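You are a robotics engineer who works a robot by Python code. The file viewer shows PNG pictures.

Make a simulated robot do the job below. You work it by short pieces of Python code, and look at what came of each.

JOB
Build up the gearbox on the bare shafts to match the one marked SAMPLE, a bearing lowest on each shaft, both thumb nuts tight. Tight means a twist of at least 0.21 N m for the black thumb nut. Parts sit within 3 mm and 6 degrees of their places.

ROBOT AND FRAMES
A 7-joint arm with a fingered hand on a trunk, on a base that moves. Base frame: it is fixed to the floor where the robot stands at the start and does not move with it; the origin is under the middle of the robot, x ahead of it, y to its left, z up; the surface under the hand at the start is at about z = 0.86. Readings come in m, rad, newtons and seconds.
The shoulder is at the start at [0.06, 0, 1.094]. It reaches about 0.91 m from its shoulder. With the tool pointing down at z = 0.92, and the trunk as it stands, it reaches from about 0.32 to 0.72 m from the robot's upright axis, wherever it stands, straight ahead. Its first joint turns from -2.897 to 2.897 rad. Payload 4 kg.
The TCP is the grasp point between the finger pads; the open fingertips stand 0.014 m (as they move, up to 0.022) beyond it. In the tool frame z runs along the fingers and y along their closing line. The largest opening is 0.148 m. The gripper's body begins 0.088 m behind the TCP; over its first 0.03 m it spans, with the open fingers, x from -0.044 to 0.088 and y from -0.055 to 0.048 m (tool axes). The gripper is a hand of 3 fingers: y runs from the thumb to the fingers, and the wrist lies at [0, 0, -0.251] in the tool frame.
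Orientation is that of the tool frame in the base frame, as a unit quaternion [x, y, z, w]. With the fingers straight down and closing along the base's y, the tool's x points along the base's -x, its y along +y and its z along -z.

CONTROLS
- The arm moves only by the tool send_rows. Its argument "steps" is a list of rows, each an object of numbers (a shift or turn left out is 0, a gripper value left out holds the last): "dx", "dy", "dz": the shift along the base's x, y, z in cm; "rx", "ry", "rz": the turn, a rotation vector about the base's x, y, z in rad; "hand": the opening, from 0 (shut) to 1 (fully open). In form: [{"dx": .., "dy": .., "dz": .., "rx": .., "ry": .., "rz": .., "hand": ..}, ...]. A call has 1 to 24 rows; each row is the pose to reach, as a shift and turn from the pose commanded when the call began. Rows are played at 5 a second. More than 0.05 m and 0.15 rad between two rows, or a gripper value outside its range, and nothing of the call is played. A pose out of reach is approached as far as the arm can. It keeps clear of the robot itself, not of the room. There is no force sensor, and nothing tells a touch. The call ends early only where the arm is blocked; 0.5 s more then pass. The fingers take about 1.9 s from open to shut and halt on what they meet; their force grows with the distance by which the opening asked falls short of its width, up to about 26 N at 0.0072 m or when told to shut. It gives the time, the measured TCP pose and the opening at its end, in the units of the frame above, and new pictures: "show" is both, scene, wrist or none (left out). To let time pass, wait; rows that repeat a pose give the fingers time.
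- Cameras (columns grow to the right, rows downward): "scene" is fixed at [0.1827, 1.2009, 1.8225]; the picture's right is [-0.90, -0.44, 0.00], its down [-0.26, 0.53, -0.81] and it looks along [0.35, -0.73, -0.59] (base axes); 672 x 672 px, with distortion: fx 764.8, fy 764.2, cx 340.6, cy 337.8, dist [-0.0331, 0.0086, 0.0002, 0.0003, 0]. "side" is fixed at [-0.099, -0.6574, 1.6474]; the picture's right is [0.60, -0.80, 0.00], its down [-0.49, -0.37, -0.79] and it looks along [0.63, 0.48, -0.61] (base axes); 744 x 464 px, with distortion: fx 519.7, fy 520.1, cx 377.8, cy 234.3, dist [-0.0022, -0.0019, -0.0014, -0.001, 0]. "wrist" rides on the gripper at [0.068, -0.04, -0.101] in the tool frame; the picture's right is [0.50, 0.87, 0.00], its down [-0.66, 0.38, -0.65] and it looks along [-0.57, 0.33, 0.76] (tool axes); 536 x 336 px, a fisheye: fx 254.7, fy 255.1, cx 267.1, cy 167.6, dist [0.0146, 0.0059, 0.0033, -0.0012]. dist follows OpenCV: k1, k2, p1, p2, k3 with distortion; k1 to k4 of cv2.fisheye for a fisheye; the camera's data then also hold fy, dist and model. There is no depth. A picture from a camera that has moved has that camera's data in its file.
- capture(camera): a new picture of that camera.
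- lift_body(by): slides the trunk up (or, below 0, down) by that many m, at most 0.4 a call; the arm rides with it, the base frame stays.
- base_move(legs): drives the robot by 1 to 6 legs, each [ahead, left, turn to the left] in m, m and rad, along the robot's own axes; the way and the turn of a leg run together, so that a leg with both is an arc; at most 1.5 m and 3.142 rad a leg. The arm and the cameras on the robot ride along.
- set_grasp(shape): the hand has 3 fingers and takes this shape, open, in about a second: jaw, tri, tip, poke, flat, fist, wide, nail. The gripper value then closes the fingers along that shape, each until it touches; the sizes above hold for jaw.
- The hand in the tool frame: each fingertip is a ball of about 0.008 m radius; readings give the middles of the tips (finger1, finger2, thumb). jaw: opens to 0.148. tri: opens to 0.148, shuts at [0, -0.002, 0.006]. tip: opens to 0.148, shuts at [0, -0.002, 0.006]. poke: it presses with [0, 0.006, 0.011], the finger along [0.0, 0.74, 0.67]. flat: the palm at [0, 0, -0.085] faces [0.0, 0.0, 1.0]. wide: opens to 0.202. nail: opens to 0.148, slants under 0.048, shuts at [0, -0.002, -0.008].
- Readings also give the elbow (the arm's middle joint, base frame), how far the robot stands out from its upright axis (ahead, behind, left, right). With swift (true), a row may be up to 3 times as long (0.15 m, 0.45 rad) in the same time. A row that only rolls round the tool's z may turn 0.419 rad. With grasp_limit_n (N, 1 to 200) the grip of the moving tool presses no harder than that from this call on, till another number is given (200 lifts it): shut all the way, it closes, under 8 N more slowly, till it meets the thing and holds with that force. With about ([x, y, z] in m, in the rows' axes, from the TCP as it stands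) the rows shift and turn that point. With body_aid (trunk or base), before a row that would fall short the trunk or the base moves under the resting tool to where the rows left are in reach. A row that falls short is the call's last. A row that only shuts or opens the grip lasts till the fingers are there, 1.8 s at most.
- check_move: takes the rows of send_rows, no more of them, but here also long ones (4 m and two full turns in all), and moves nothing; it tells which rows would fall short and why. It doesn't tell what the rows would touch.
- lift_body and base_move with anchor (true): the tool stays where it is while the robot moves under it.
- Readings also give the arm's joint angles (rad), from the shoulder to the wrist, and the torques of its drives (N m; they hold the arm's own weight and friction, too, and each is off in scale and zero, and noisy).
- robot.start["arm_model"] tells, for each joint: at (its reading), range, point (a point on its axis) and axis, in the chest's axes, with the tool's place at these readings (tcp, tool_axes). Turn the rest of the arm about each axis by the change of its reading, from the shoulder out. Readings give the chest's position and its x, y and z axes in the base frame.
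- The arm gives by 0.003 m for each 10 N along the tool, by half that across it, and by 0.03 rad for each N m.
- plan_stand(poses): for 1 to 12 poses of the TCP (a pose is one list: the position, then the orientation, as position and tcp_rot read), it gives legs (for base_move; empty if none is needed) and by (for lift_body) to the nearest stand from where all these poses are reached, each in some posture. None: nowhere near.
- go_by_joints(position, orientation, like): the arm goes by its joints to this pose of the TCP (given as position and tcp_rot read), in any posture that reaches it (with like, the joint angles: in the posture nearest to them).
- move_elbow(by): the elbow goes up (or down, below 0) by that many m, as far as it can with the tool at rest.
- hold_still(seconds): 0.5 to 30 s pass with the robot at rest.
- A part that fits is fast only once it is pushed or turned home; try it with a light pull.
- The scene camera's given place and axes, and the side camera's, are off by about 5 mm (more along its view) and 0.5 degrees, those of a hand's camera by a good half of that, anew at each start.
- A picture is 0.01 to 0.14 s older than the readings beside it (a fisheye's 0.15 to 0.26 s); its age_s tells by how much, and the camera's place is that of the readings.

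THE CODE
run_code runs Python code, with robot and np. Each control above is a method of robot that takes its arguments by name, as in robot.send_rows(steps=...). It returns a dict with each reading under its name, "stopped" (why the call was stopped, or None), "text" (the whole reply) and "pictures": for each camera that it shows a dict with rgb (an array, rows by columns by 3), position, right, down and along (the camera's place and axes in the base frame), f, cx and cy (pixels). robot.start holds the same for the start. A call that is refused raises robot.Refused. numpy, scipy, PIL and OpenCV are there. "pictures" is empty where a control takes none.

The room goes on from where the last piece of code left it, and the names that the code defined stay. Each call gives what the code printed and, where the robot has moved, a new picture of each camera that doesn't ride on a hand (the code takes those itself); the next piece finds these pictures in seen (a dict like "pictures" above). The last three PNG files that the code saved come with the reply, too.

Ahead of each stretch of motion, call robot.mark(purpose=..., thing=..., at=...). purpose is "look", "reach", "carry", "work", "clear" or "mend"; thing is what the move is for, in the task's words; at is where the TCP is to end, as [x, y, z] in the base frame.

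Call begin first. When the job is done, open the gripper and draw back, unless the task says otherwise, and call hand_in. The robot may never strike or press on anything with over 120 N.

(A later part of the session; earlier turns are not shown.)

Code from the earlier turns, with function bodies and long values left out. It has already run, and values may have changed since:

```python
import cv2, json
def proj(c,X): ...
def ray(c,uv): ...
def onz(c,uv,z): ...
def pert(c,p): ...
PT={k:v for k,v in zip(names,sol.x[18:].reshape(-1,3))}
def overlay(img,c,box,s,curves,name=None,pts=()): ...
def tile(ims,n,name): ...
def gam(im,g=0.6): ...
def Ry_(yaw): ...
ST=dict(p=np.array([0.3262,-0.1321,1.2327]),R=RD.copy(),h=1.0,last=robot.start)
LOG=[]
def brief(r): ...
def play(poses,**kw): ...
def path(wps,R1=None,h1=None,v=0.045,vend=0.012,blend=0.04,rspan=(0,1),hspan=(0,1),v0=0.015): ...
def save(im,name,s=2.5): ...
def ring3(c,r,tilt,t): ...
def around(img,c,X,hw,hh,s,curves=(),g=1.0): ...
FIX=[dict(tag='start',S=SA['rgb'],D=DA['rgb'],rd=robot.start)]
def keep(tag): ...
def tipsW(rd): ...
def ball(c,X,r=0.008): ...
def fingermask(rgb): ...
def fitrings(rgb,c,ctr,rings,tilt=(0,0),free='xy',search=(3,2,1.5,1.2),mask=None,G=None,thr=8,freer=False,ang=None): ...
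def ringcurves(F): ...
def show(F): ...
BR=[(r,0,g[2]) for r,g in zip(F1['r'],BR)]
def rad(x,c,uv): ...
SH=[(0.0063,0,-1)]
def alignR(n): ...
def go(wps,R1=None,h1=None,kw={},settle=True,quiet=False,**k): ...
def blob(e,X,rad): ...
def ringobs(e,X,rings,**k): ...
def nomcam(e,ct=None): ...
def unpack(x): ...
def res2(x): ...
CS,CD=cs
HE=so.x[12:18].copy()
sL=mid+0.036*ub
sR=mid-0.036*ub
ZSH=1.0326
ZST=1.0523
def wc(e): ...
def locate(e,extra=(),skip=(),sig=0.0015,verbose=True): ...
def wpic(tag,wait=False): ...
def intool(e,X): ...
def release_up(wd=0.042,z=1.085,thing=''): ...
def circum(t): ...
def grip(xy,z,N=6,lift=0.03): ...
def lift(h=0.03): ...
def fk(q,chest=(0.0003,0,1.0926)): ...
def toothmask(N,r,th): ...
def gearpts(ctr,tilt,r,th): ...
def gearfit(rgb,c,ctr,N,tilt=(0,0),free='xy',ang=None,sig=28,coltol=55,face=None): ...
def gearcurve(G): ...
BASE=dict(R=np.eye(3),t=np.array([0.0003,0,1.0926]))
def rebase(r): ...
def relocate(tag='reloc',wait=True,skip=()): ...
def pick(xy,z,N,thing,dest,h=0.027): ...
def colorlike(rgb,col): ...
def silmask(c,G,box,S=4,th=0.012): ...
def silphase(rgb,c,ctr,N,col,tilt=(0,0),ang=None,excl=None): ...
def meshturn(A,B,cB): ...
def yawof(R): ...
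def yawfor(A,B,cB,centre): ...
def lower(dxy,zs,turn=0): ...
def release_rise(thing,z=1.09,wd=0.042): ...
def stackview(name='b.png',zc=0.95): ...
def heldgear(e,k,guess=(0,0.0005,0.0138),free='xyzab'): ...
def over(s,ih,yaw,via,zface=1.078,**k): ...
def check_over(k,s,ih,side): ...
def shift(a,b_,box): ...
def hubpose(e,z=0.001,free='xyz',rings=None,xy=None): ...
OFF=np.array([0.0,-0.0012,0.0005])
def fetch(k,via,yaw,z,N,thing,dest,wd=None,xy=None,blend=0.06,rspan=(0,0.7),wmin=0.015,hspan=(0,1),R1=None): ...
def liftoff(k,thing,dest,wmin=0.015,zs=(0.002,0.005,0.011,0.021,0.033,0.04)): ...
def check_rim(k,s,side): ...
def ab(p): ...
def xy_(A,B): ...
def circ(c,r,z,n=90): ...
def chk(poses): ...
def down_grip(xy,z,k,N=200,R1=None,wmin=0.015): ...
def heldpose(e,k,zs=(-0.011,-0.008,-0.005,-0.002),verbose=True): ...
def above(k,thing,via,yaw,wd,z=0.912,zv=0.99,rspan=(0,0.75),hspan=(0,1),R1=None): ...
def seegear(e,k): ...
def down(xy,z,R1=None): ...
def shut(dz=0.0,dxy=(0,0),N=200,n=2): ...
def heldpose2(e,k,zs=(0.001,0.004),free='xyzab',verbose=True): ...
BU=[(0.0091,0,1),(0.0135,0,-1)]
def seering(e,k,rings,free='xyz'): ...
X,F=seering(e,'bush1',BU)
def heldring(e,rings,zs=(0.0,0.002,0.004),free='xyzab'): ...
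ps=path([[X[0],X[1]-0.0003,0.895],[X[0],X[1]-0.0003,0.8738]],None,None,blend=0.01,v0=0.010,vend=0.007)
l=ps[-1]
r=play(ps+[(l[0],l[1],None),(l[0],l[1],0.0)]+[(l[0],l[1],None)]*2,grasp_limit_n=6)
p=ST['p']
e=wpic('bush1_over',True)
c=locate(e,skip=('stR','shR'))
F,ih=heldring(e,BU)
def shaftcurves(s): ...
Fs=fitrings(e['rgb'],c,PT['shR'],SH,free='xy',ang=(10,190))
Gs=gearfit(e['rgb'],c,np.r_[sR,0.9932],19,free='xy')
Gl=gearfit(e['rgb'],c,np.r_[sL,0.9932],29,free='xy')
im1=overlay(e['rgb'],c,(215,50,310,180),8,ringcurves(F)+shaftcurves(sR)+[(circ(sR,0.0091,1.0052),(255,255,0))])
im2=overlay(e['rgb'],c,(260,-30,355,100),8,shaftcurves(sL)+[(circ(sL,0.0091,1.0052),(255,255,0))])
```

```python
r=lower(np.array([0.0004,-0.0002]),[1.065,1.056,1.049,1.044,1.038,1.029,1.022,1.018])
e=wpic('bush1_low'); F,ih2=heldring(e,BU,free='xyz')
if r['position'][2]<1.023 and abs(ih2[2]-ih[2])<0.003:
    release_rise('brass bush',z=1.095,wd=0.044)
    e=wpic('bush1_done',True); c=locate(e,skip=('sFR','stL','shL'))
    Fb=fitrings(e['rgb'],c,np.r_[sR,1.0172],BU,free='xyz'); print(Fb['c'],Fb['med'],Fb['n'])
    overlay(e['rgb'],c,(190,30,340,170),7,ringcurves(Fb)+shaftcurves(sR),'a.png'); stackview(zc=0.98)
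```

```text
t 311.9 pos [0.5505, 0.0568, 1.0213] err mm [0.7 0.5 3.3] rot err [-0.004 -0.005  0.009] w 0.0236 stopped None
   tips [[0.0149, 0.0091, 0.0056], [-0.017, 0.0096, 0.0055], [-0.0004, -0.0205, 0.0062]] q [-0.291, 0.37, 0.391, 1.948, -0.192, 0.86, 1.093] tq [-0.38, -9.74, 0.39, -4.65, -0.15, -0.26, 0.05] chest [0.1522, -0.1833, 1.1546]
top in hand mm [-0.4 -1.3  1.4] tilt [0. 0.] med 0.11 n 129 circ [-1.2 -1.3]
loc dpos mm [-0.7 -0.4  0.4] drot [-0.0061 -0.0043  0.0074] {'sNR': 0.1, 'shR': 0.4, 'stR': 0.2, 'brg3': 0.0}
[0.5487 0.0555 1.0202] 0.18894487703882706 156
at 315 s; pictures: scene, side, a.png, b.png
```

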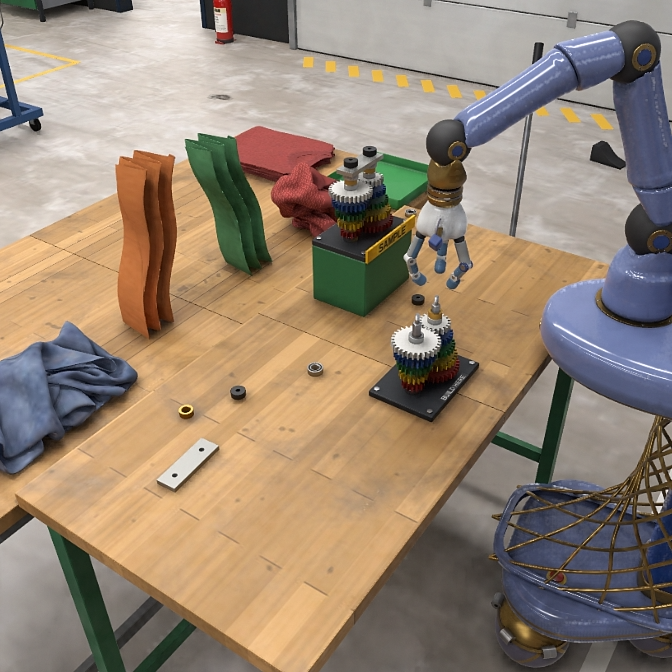

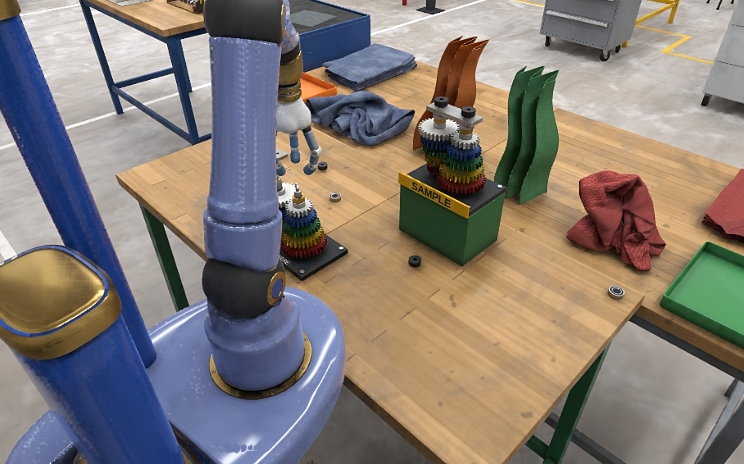

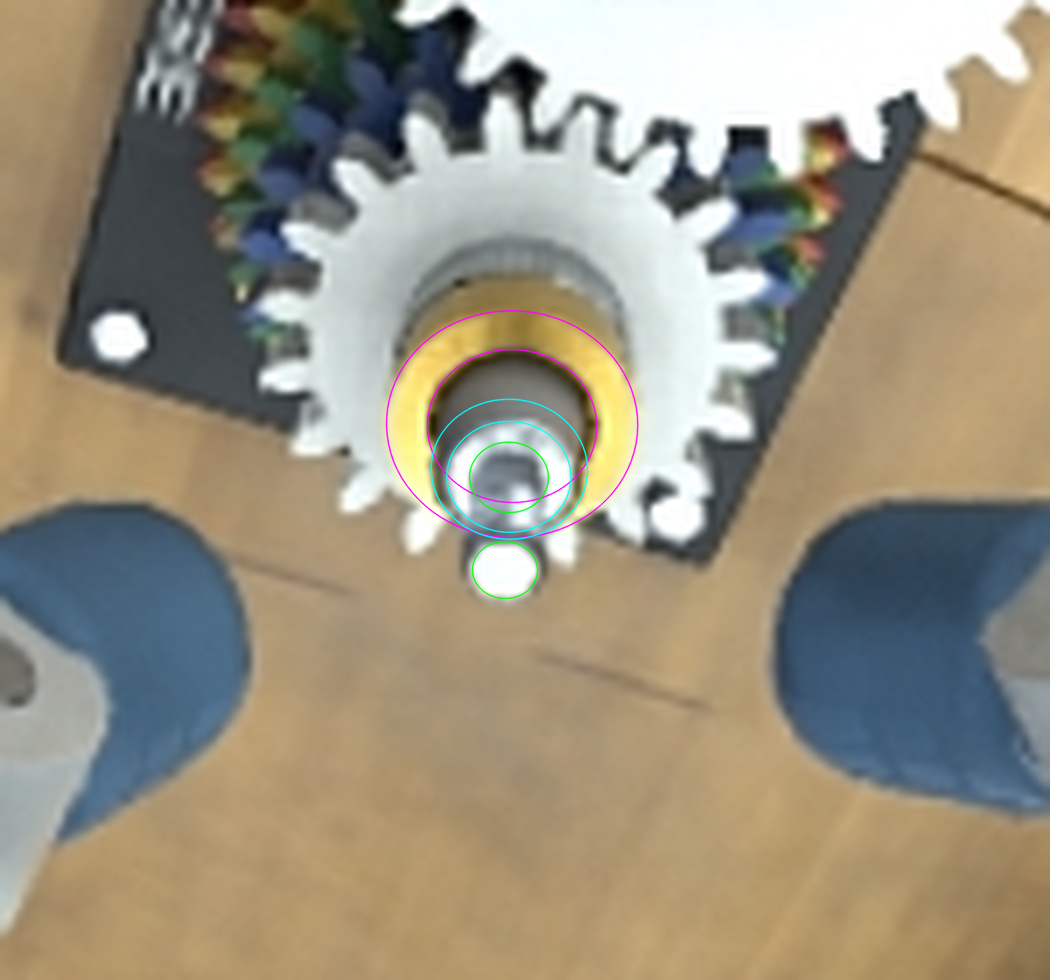

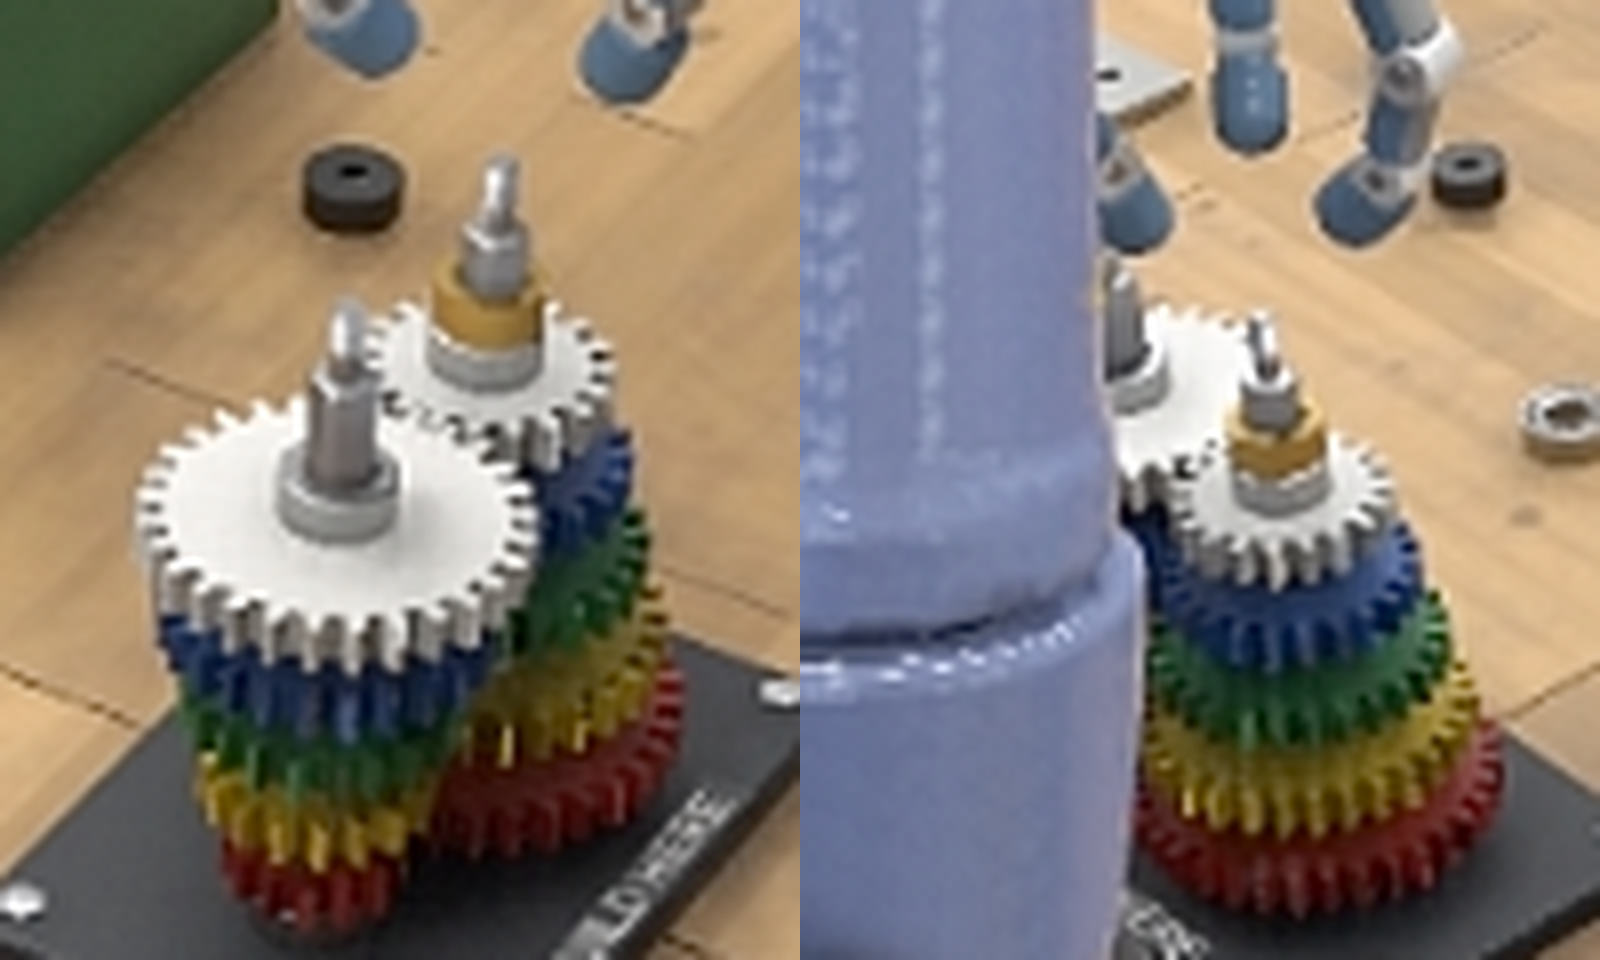

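```python
def floormap(img,c,x0=-0.8,x1=1.3,y0=-1.7,y1=0.1,res=0.004,z=0.0):
    xs=np.arange(x1,x0,-res); ys=np.arange(y1,y0,-res); Xg,Yg=np.meshgrid(xs,ys,indexing='ij')
    W=np.stack([Xg.ravel(),Yg.ravel(),np.full(Xg.size,z)],1); v=(W-c['t'])@c['R']; ok=v[:,2]/np.linalg.norm(v,axis=1)>0.25
    uv=proj(c,W).astype(np.float32); uv[~ok]=-10; uv=uv.reshape(*Xg.shape,2)
    im=cv2.remap(img,uv[...,0],uv[...,1],cv2.INTER_LINEAR)
    def px(p): return (int((y1-p[1])/res),int((x1-p[0])/res))
    for A,B in ((0.176,-0.16),(0.075,-0.82),(0.355,-0.86)):
        o=xy_(A,B); P=[px(o+q) for q in ((0.267,0.322),(0.267,-0.32),(-0.345,-0.32),(-0.345,0.322))]
        cv2.polylines(im,[np.array(P)],True,(255,0,0),1)
    cv2.polylines(im,[np.array([px(xy_(*q)) for q in ((0.365,0.795),(0.365,-0.495),(0.955,-0.495),(0.955,0.795))])],True,(0,255,0),1)
    cv2.polylines(im,[np.array([px(xy_(*q)) for q in ((0.394,-0.448),(0.394,-0.48),(0.432,-0.48),(0.432,-0.448))])],True,(0,255,255),1)
    return im
ims=[floormap(FIX[0]['S'],CS),floormap(FIX[0]['D'],CD)]
for tg in ('right_stand','whiteS_above2','bush1_over','whiteB_above'):
    x=[x for x in LOG if x['tag']==tg][-1]; ims.append(floormap(x['rgb'],wc(x)))
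tile(ims,3,'a.png')
```

```text
at 315 s; pictures: a.png
```

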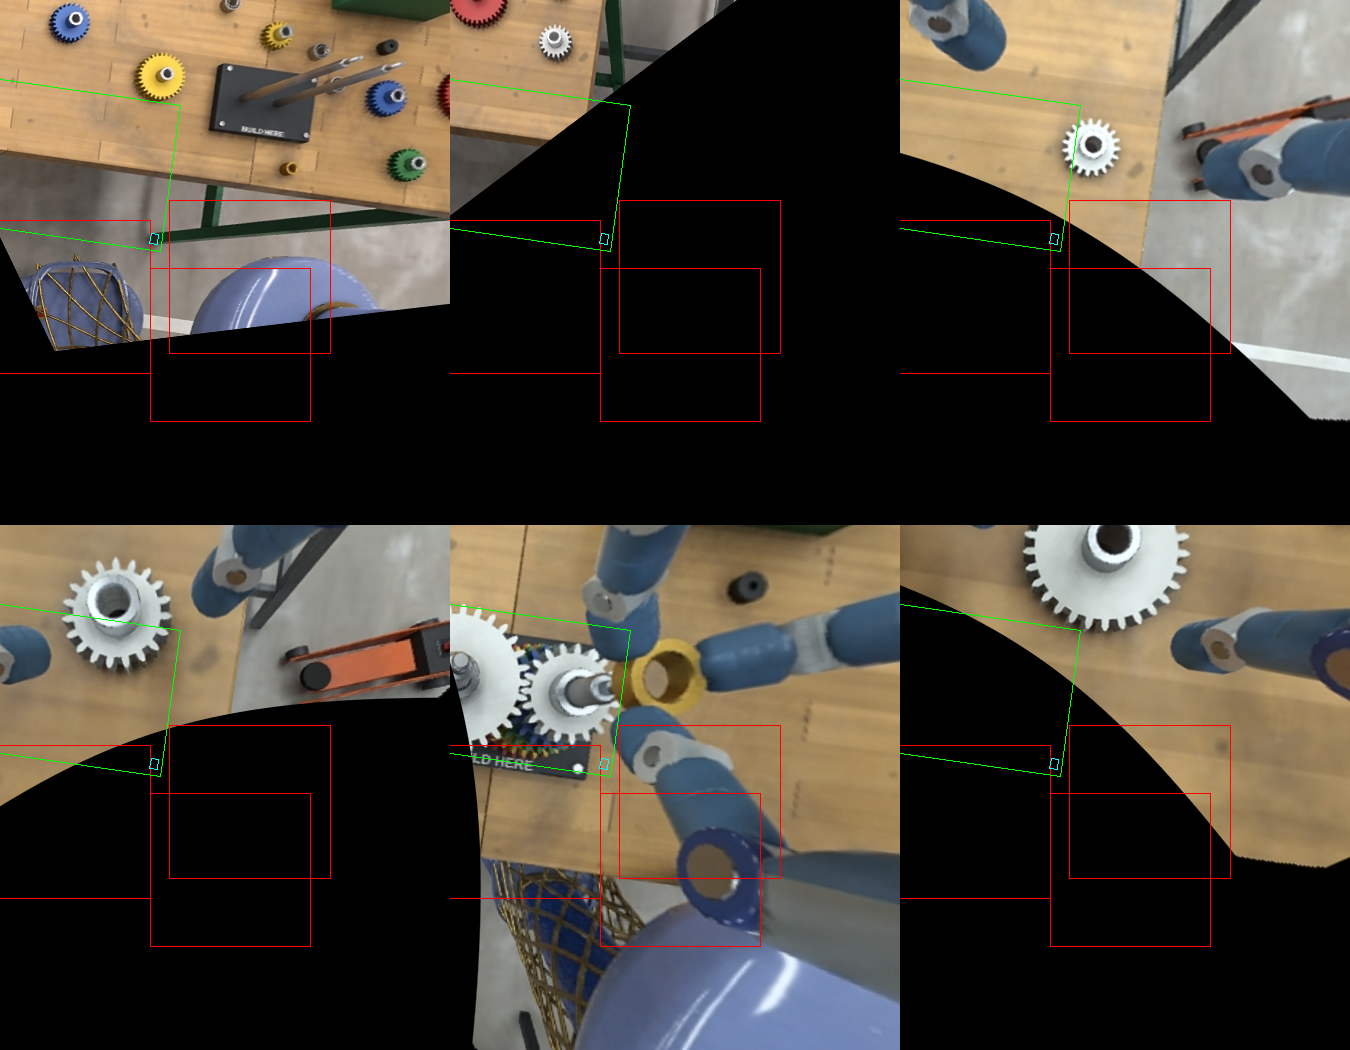

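```python
ims=[]
for tg in ('bush1_above','bush1_lift','bush1_done','whiteB_done','whiteB_over','blueB_done'):
    x=[x for x in LOG if x['tag']==tg][-1]; ims.append(floormap(x['rgb'],wc(x)))
tile(ims,3,'a.png')
x=[x for x in LOG if x['tag']=='bush1_lift'][-1]; save(x['rgb'],'b.png',2.5)
x=[x for x in LOG if x['tag']=='bush1_done'][-1]; save(x['rgb'],'c.png',2.5)
```

```text
at 315 s; pictures: a.png, b.png, c.png
```

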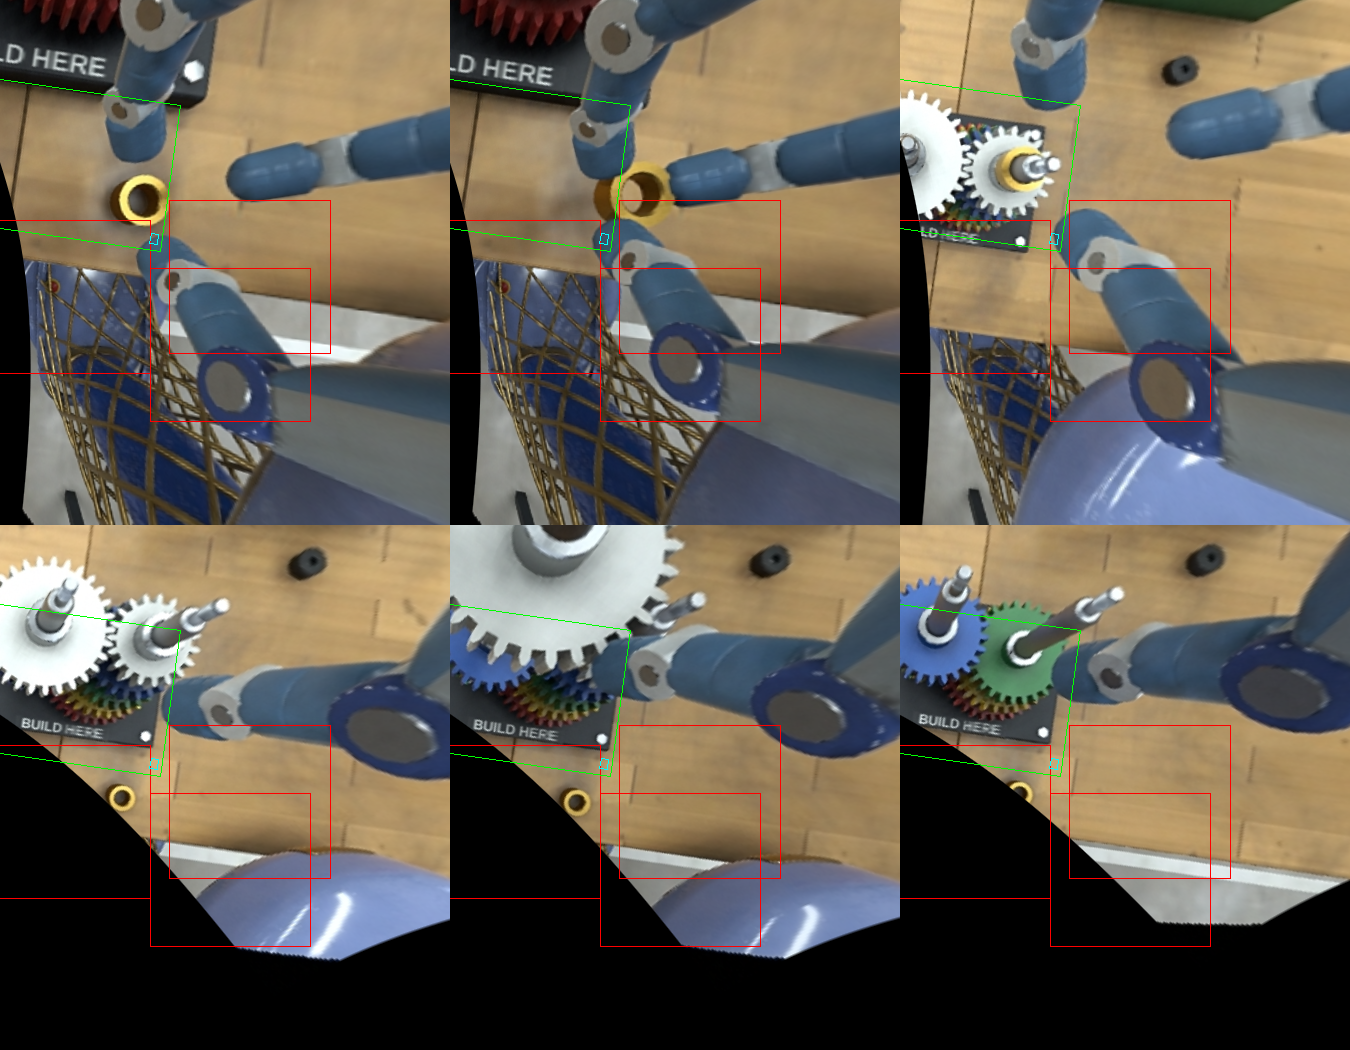

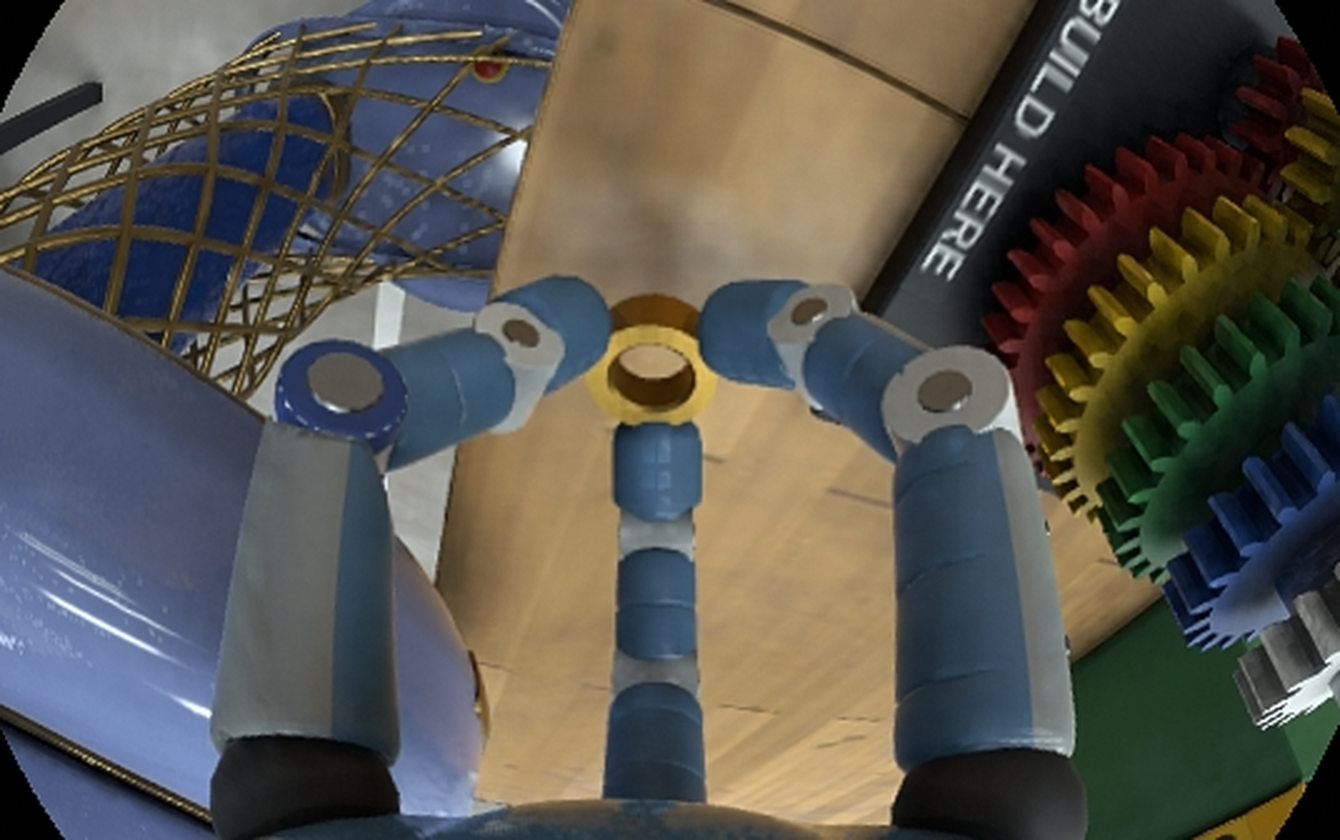

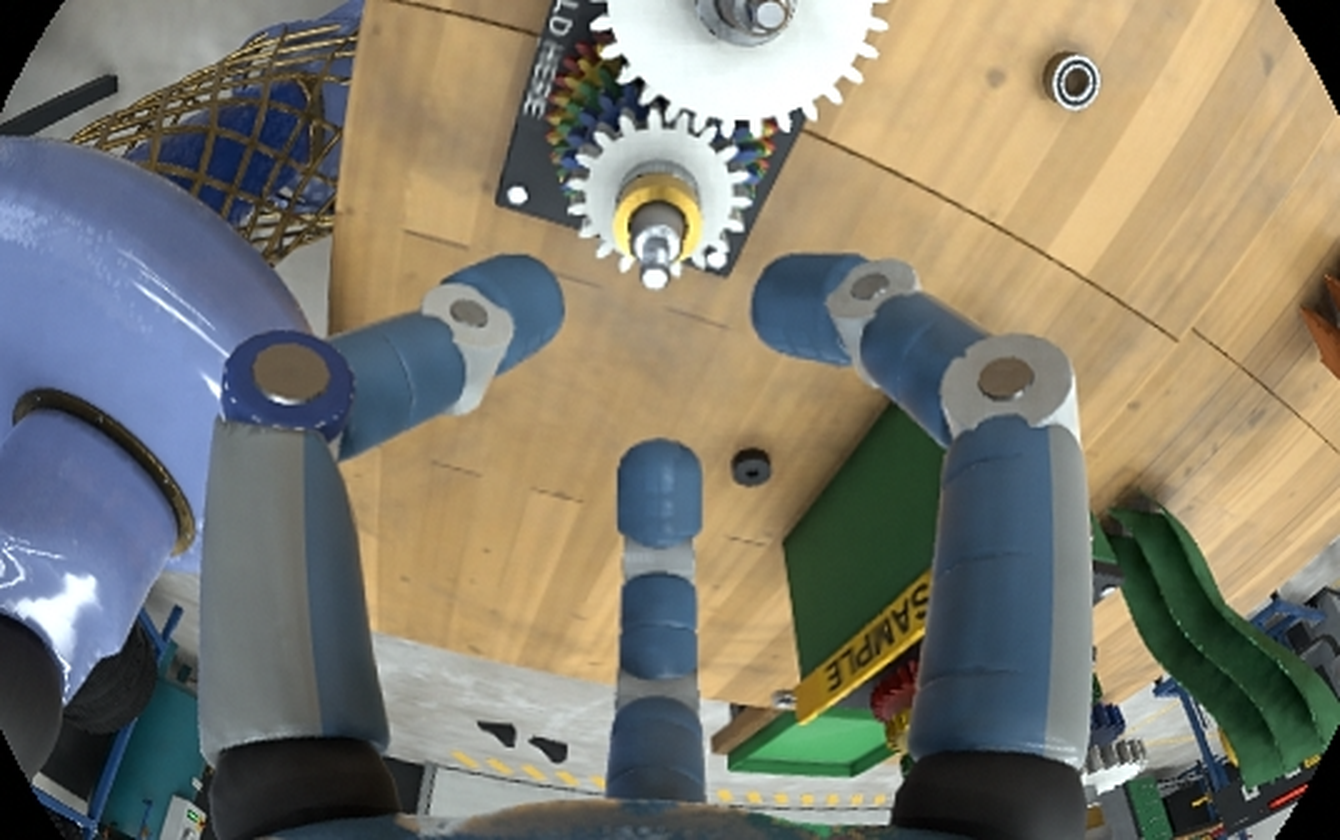

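```python
S=seen['scene']['rgb']; bx=np.array([0.1524,-0.1832])
def boxc(z): return np.array([[*(bx+q),z] for q in ((0.267,0.322),(0.267,-0.261),(-0.285,-0.261),(-0.285,0.322),(0.267,0.322))])
overlay(gam(S,0.7),CS,(470,460,672,672),5,[(boxc(0.0),(255,0,0)),(boxc(0.12),(0,255,0)),(boxc(0.26),(0,255,255))],'a.png')
x=[x for x in LOG if x['tag']=='right_stand'][-1]; x2=[x for x in LOG if x['tag']=='whiteS_above2'][-1]
tile([floormap(x['rgb'],wc(x),0.2,1.2,-1.5,-0.5,0.0015,0.03),floormap(x2['rgb'],wc(x2),0.2,1.2,-1.5,-0.5,0.0015,0.03)],2,'b.png')
print(np.ravel(onz(wc(x),np.array([422/2.5,192/2.5]),0.03)),np.ravel(onz(wc(x),np.array([495/2.5,265/2.5]),0.03)))
```

```text
[ 0.5452 -1.0676  0.03  ] [ 0.7588 -1.0324  0.03  ]
at 315 s; pictures: a.png, b.png
```

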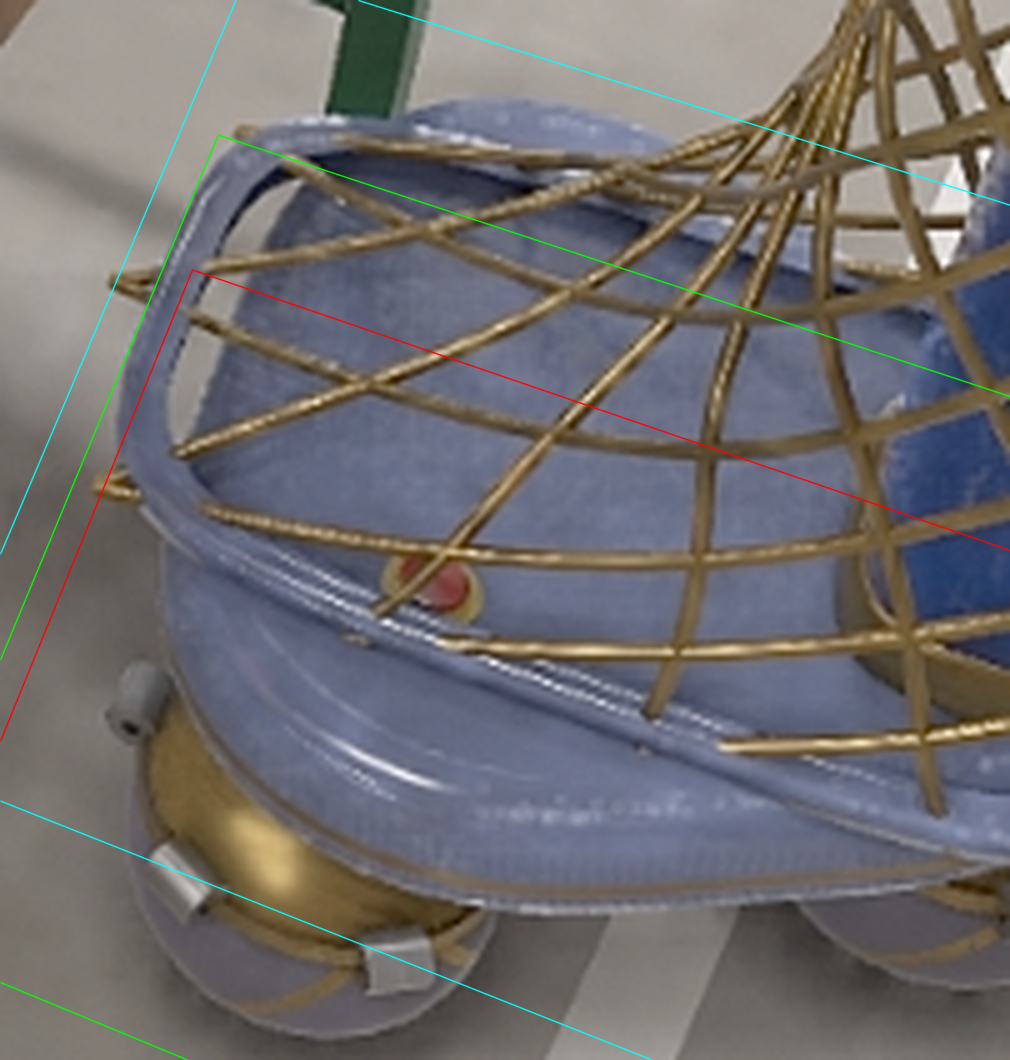

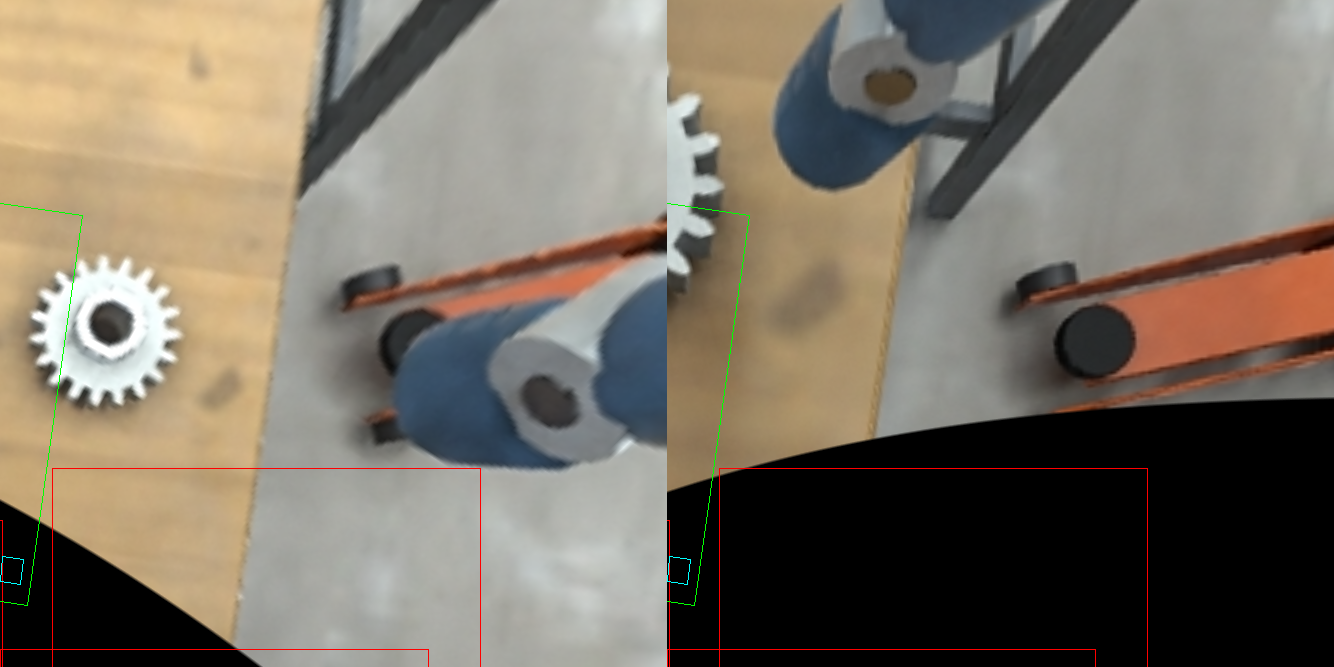

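```python
for uv,rp in (((533.6,632),36.4),((665,622),37)):
    v=np.ravel(ray(CS,np.array(uv))); v=v/np.linalg.norm(v)
    v2=np.ravel(ray(CS,np.array(uv)+[rp*0.83,-rp*0.55])); v2/=np.linalg.norm(v2); s_=np.sin(np.arccos(v@v2))
    t=CS['t'][2]/(s_-v[2]); print('ball',(CS['t']+t*v-np.r_[bx,0]).round(3),'r',round(t*s_,3))
discs=[((0.11,0.20),0.12),((0.11,-0.14),0.12),((-0.16,0.20),0.12),((-0.16,-0.14),0.12),((0.19,0.11),0.07),((0.19,-0.05),0.07),((0.20,0.03),0.07),((-0.02,0.2),0.12),((-0.02,-0.14),0.12)]
legpts=[xy_(A,B) for A in (0.394,0.413,0.432) for B in (-0.445,-0.465,-0.483)]+[xy_(A,B) for A in np.arange(0.45,0.9,0.03) for B in (-0.45,-0.48)]
jack=[np.array(q) for q in ((0.53,-1.05),(0.53,-1.12),(0.58,-1.3),(0.6,-1.04))]
def clear(route):
    out=[]
    for (A0,B0),(A1,B1) in zip(route[:-1],route[1:]):
        m=1;mj=1
        for u in np.linspace(0,1,60):
            o=xy_(A0+u*(A1-A0),B0+u*(B1-B0))
            for cc,rr in discs:
                m=min(m,min(np.linalg.norm(o+cc-q) for q in legpts)-rr); mj=min(mj,min(np.linalg.norm(o+cc-q) for q in jack)-rr)
        out.append((round(m,3),round(mj,3)))
    return out
print(clear([(0.1765,-0.16),(0.085,-0.24),(0.085,-0.74),(0.355,-0.86)]))
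print(clear([(0.1765,-0.16),(0.085,-0.24),(0.085,-0.80),(0.355,-0.86)]))
print(clear([(0.1765,-0.16),(0.075,-0.22),(0.075,-0.80),(0.355,-0.86)]))
print(clear([(0.1765,-0.16),(0.075,-0.22),(0.075,-0.82),(0.355,-0.865)]))
for A,B in ((0.355,-0.86),(0.355,-0.865),(0.365,-0.87)):
    print(A,B,np.linalg.norm(xy_(A,B)+[0.06,0]-PT['brg4'][:2]))
x=[x for x in LOG if x['tag']=='whiteB_above'][-1]
print(ringobs(x,PT['brg4'],BR)); Fq=fitrings(x['rgb'],wc(x),PT['brg4'],BR,free='xy',search=(4,3,2,1.2)); print(Fq['c'],Fq['med'],Fq['n'])
Fq=fitrings(seen['side']['rgb'],CD,PT['brg4'],[BR[3]],free='xy',search=(2,1.2)); print(Fq['c'],Fq['med'],Fq['n'])
```

```text
ball [0.087 0.171 0.091] r 0.091
ball [-0.209 -0.001  0.093] r 0.093
[(np.float64(0.06), np.float64(0.637)), (np.float64(0.044), np.float64(0.35)), (np.float64(0.012), np.float64(0.069))]
[(np.float64(0.06), np.float64(0.637)), (np.float64(0.044), np.float64(0.34)), (np.float64(0.031), np.float64(0.069))]
[(np.float64(0.065), np.float64(0.654)), (np.float64(0.054), np.float64(0.35)), (np.float64(0.031), np.float64(0.069))]
[(np.float64(0.065), np.float64(0.654)), (np.float64(0.054), np.float64(0.349)), (np.float64(0.04), np.float64(0.07))]
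0.355 -0.86 0.6412174614870861
0.355 -0.865 0.6443304652327673
0.365 -0.87 0.6397299542257443
[161.6236 222.7715]
[ 0.8447 -0.5797  0.8734] 0.24562573924828587 451
[ 0.8437 -0.5785  0.8734] 0.1660722121874232 109
at 315 s; pictures: none, as the robot has not moved
```

```python
PT['brg4']=np.array([0.8442,-0.5788,0.8734])
def drive(route):
    cur=BASE['t'][:2].copy(); legs=[]
    for A,B in route:
        t=xy_(A,B); d=BASE['R'][:2,:2].T@(t-cur); legs.append([float(d[0]),float(d[1]),0.0]); cur=t
    print(legs); z0=ST['p'][2]
    r=robot.base_move(legs=legs); print(r['text']); rebase(r); ST['p'][2]=z0; print(ST['p'],yawof(ST['R']),ab(np.array(r['chest position']))); return r
robot.mark(purpose='reach',thing='bearing',at=[0.844,-0.579,0.875])
r=drive([(0.085,-0.24),(0.085,-0.78),(0.355,-0.85)])
e=wpic('corner_stand'); save(e['rgb'],'a.png',2.5)
```

```text
[[-0.10206523820746148, -0.06642660458095194, 0.0], [-0.0772576143415177, -0.5344246330945622, 0.0], [0.25719744061412136, -0.1079060744237576, 0.0]]
t: 321.6
position: [0.6309, -0.6584, 1.0958]
tcp_rot: [0.806, 0.592, 0.001, 0.003]
gripper_width: 0.0437
shape: jaw
fingertips: [[0.0257, 0.0153, 0.0059], [-0.0256, 0.0151, 0.0052], [0.0003, -0.0303, 0.0057]]
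joint angles: [-0.267, 0.253, 0.412, 1.843, -0.122, 1.068, 1.035]
joint torques: [-0.18, -10.82, 0.5, -6.39, -0.14, -0.12, 0.09]
elbow: [0.4005, -0.8523, 1.4703]
trunk travel left (down, up): [-0.589, 0.001]
robot x, y, heading: [0.2365, -0.9015, 0.007]
stands out: [0.455, 0.338, 0.346, 0.309]
chest position: [0.2337, -0.8991, 1.154]
chest axes: [[1.0, 0.0038, 0.0006], [-0.0038, 1.0, -0.0004], [-0.0006, 0.0004, 1.0]]
[ 0.6309 -0.6597  1.095 ] -107.95416390869923 [ 0.3574 -0.8575]
at 322 s; pictures: scene, side, a.png
```

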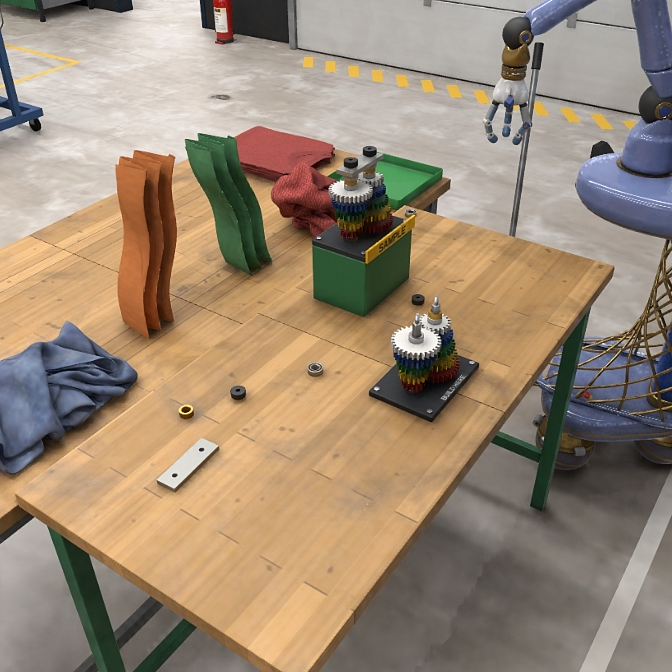

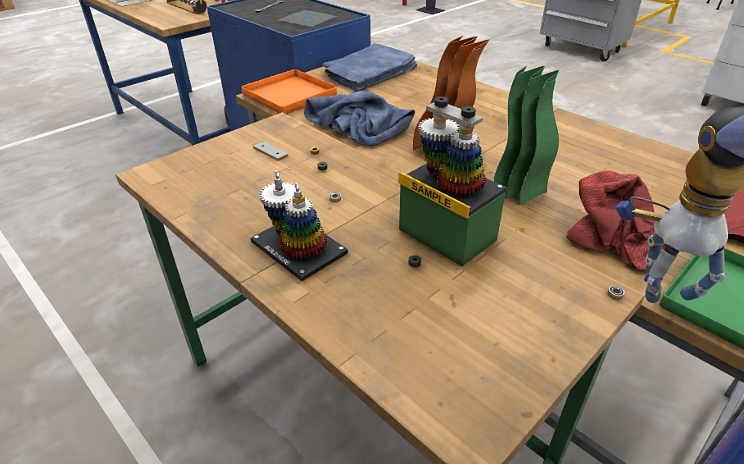

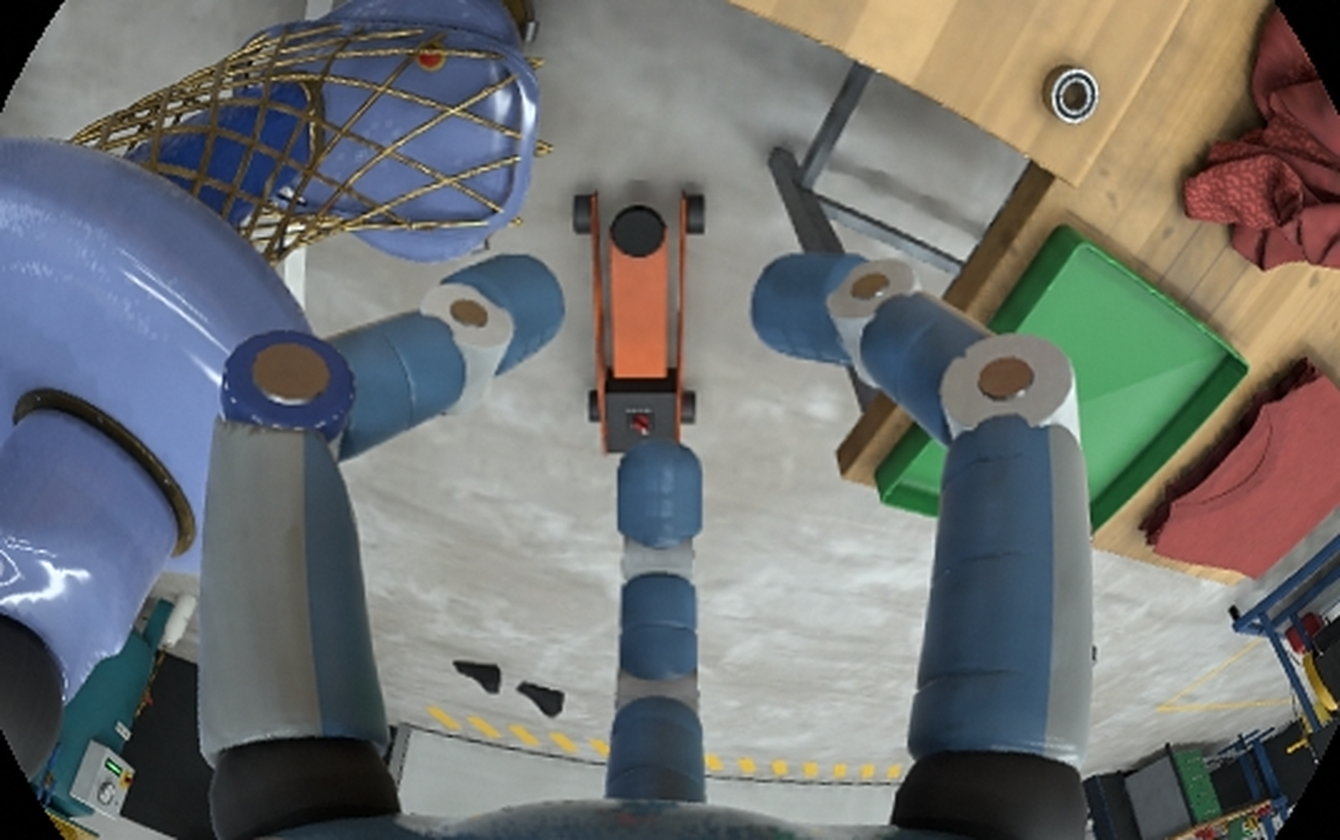

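```python
OFF[:]=[0.0,0.0005,0.0005]
g=PT['brg4']; chk([([g[0],g[1],0.97],Ry_(-108)),([g[0],g[1],0.874],Ry_(-108))])
e=above('brg4','bearing',[],-108,None,z=0.905,zv=0.975)
X,F=seering(e,'brg4',BR)
```

```text
every row is in reach
fingertips at the last pose, as now bent (base frame): [[0.867, -0.557, 0.87], [0.851, -0.607, 0.87], [0.816, -0.568, 0.87]]
t 323.9 pos [0.8444, -0.5773, 0.9064] err mm [0.2 2.  1.4] rot err [-0.006 -0.005  0.009] w 0.0438 stopped None
   tips [[0.0257, 0.0153, 0.0059], [-0.0256, 0.0151, 0.0052], [0.0003, -0.0303, 0.0057]] q [-0.426, 1.192, 0.274, 0.789, -0.281, 1.187, 0.944] tq [0.32, -21.33, 1.31, -6.56, -0.03, -0.07, 0.06] chest [0.2336, -0.9001, 1.1539]
top cmd-frame [ 0.846  -0.5793  0.8699] 0.2 462 [0. 0.]
at 324 s; pictures: scene, side, a.png
```

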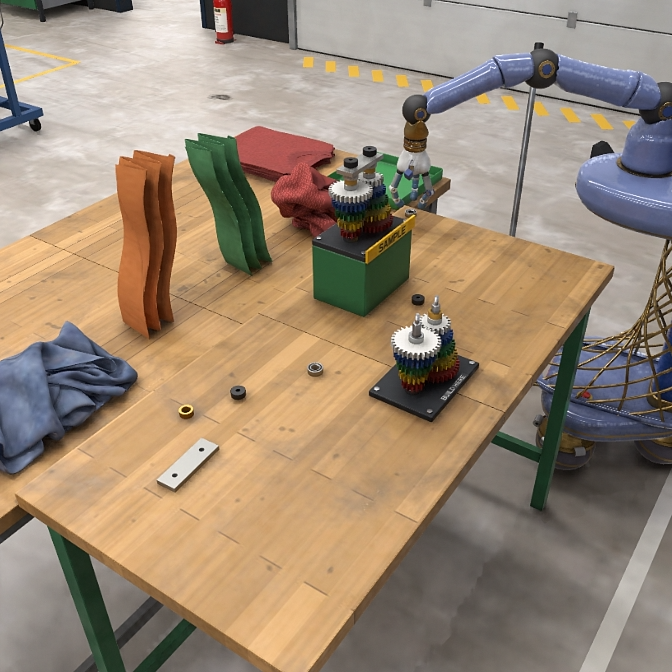

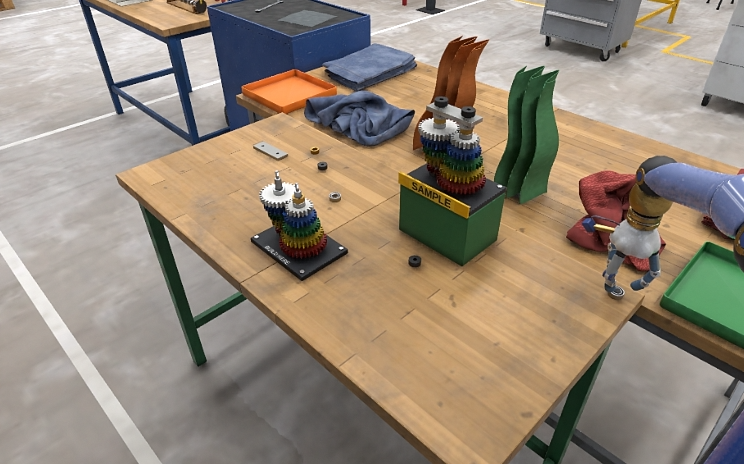

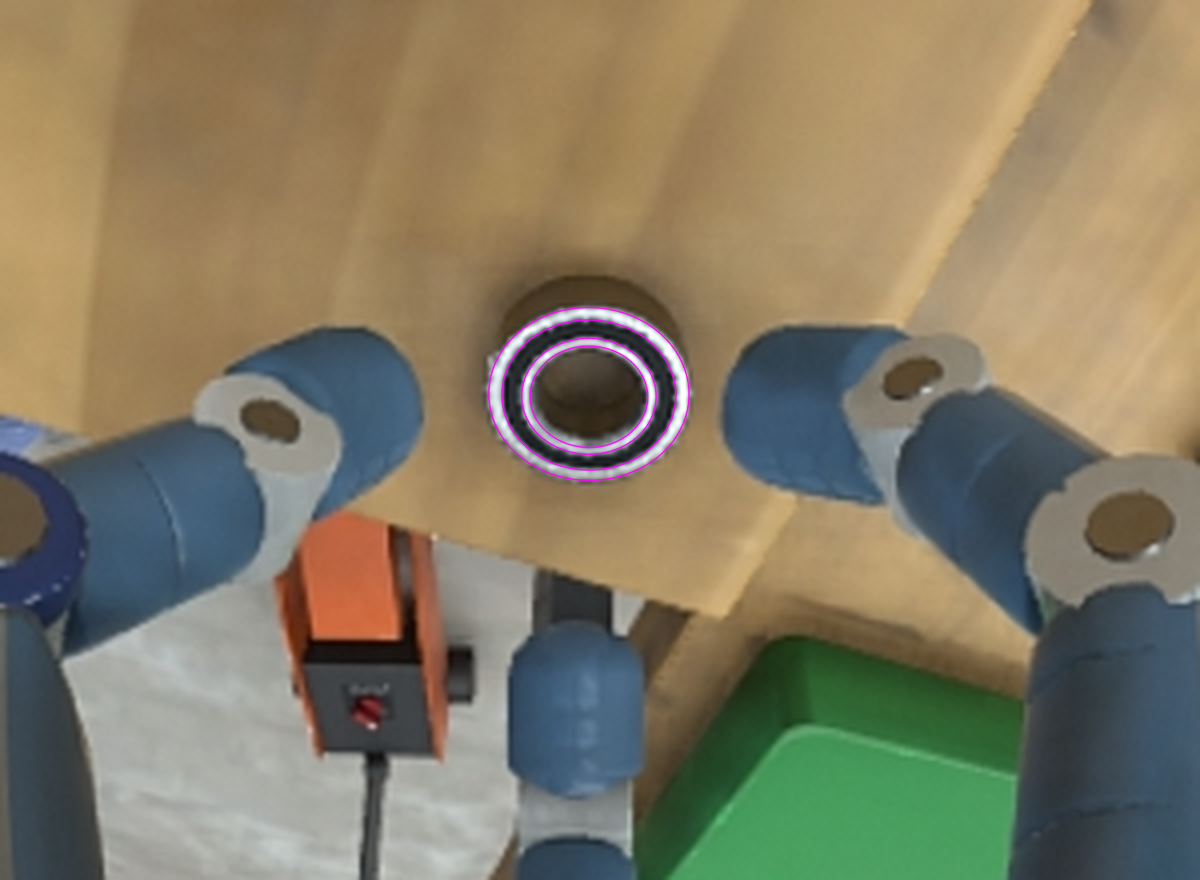

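```python
down([0.8458,-0.5784],0.8738)
e=wpic('brg4_down'); F,ih=heldring(e,BR)
for tg in ('brg1_grip','brg2_grip'):
    for x in [x for x in LOG if x['tag']==tg]:
        try: print(tg,x['cp'][2]); heldring(x,BR)
        except Exception as ex: print(ex)
F,ih=heldring(e,BR,free='xyz')
```

```text
t 325.0 pos [0.8456, -0.5771, 0.8746] err mm [-0.2  1.3  0.8] rot err [-0.004 -0.005  0.009] w 0.0438 stopped None
   tips [[0.0257, 0.0153, 0.0059], [-0.0256, 0.0151, 0.0052], [0.0003, -0.0303, 0.0057]] q [-0.431, 1.253, 0.265, 0.763, -0.283, 1.15, 0.942] tq [-0.09, -21.37, 1.33, -6.35, 0.01, -0.04, 0.07] chest [0.2335, -0.9002, 1.1539]
top in hand mm [-0.8  0.6  1.3] tilt [ 0.003 -0.007] med 0.21 n 438 circ [ 0.1 -0.3]
brg1_grip 0.8737000000000001
top in hand mm [ 0.6  0.6 -1.5] tilt [0.    0.005] med 0.11 n 381 circ [-0.6  1.3]
brg1_grip 0.8752
top in hand mm [-0.5  1.9  0.3] tilt [-0.004 -0.001] med 0.1 n 447 circ [-0.   1.1]
brg2_grip 0.878
top in hand mm [1.  0.2 2.3] tilt [-0.043 -0.056] med 0.17 n 373 circ [-0.3  1.8]
top in hand mm [-1.   0.7  1.5] tilt [0. 0.] med 0.21 n 435 circ [ 0.1 -0.3]
at 325 s; pictures: scene, side, a.png
```

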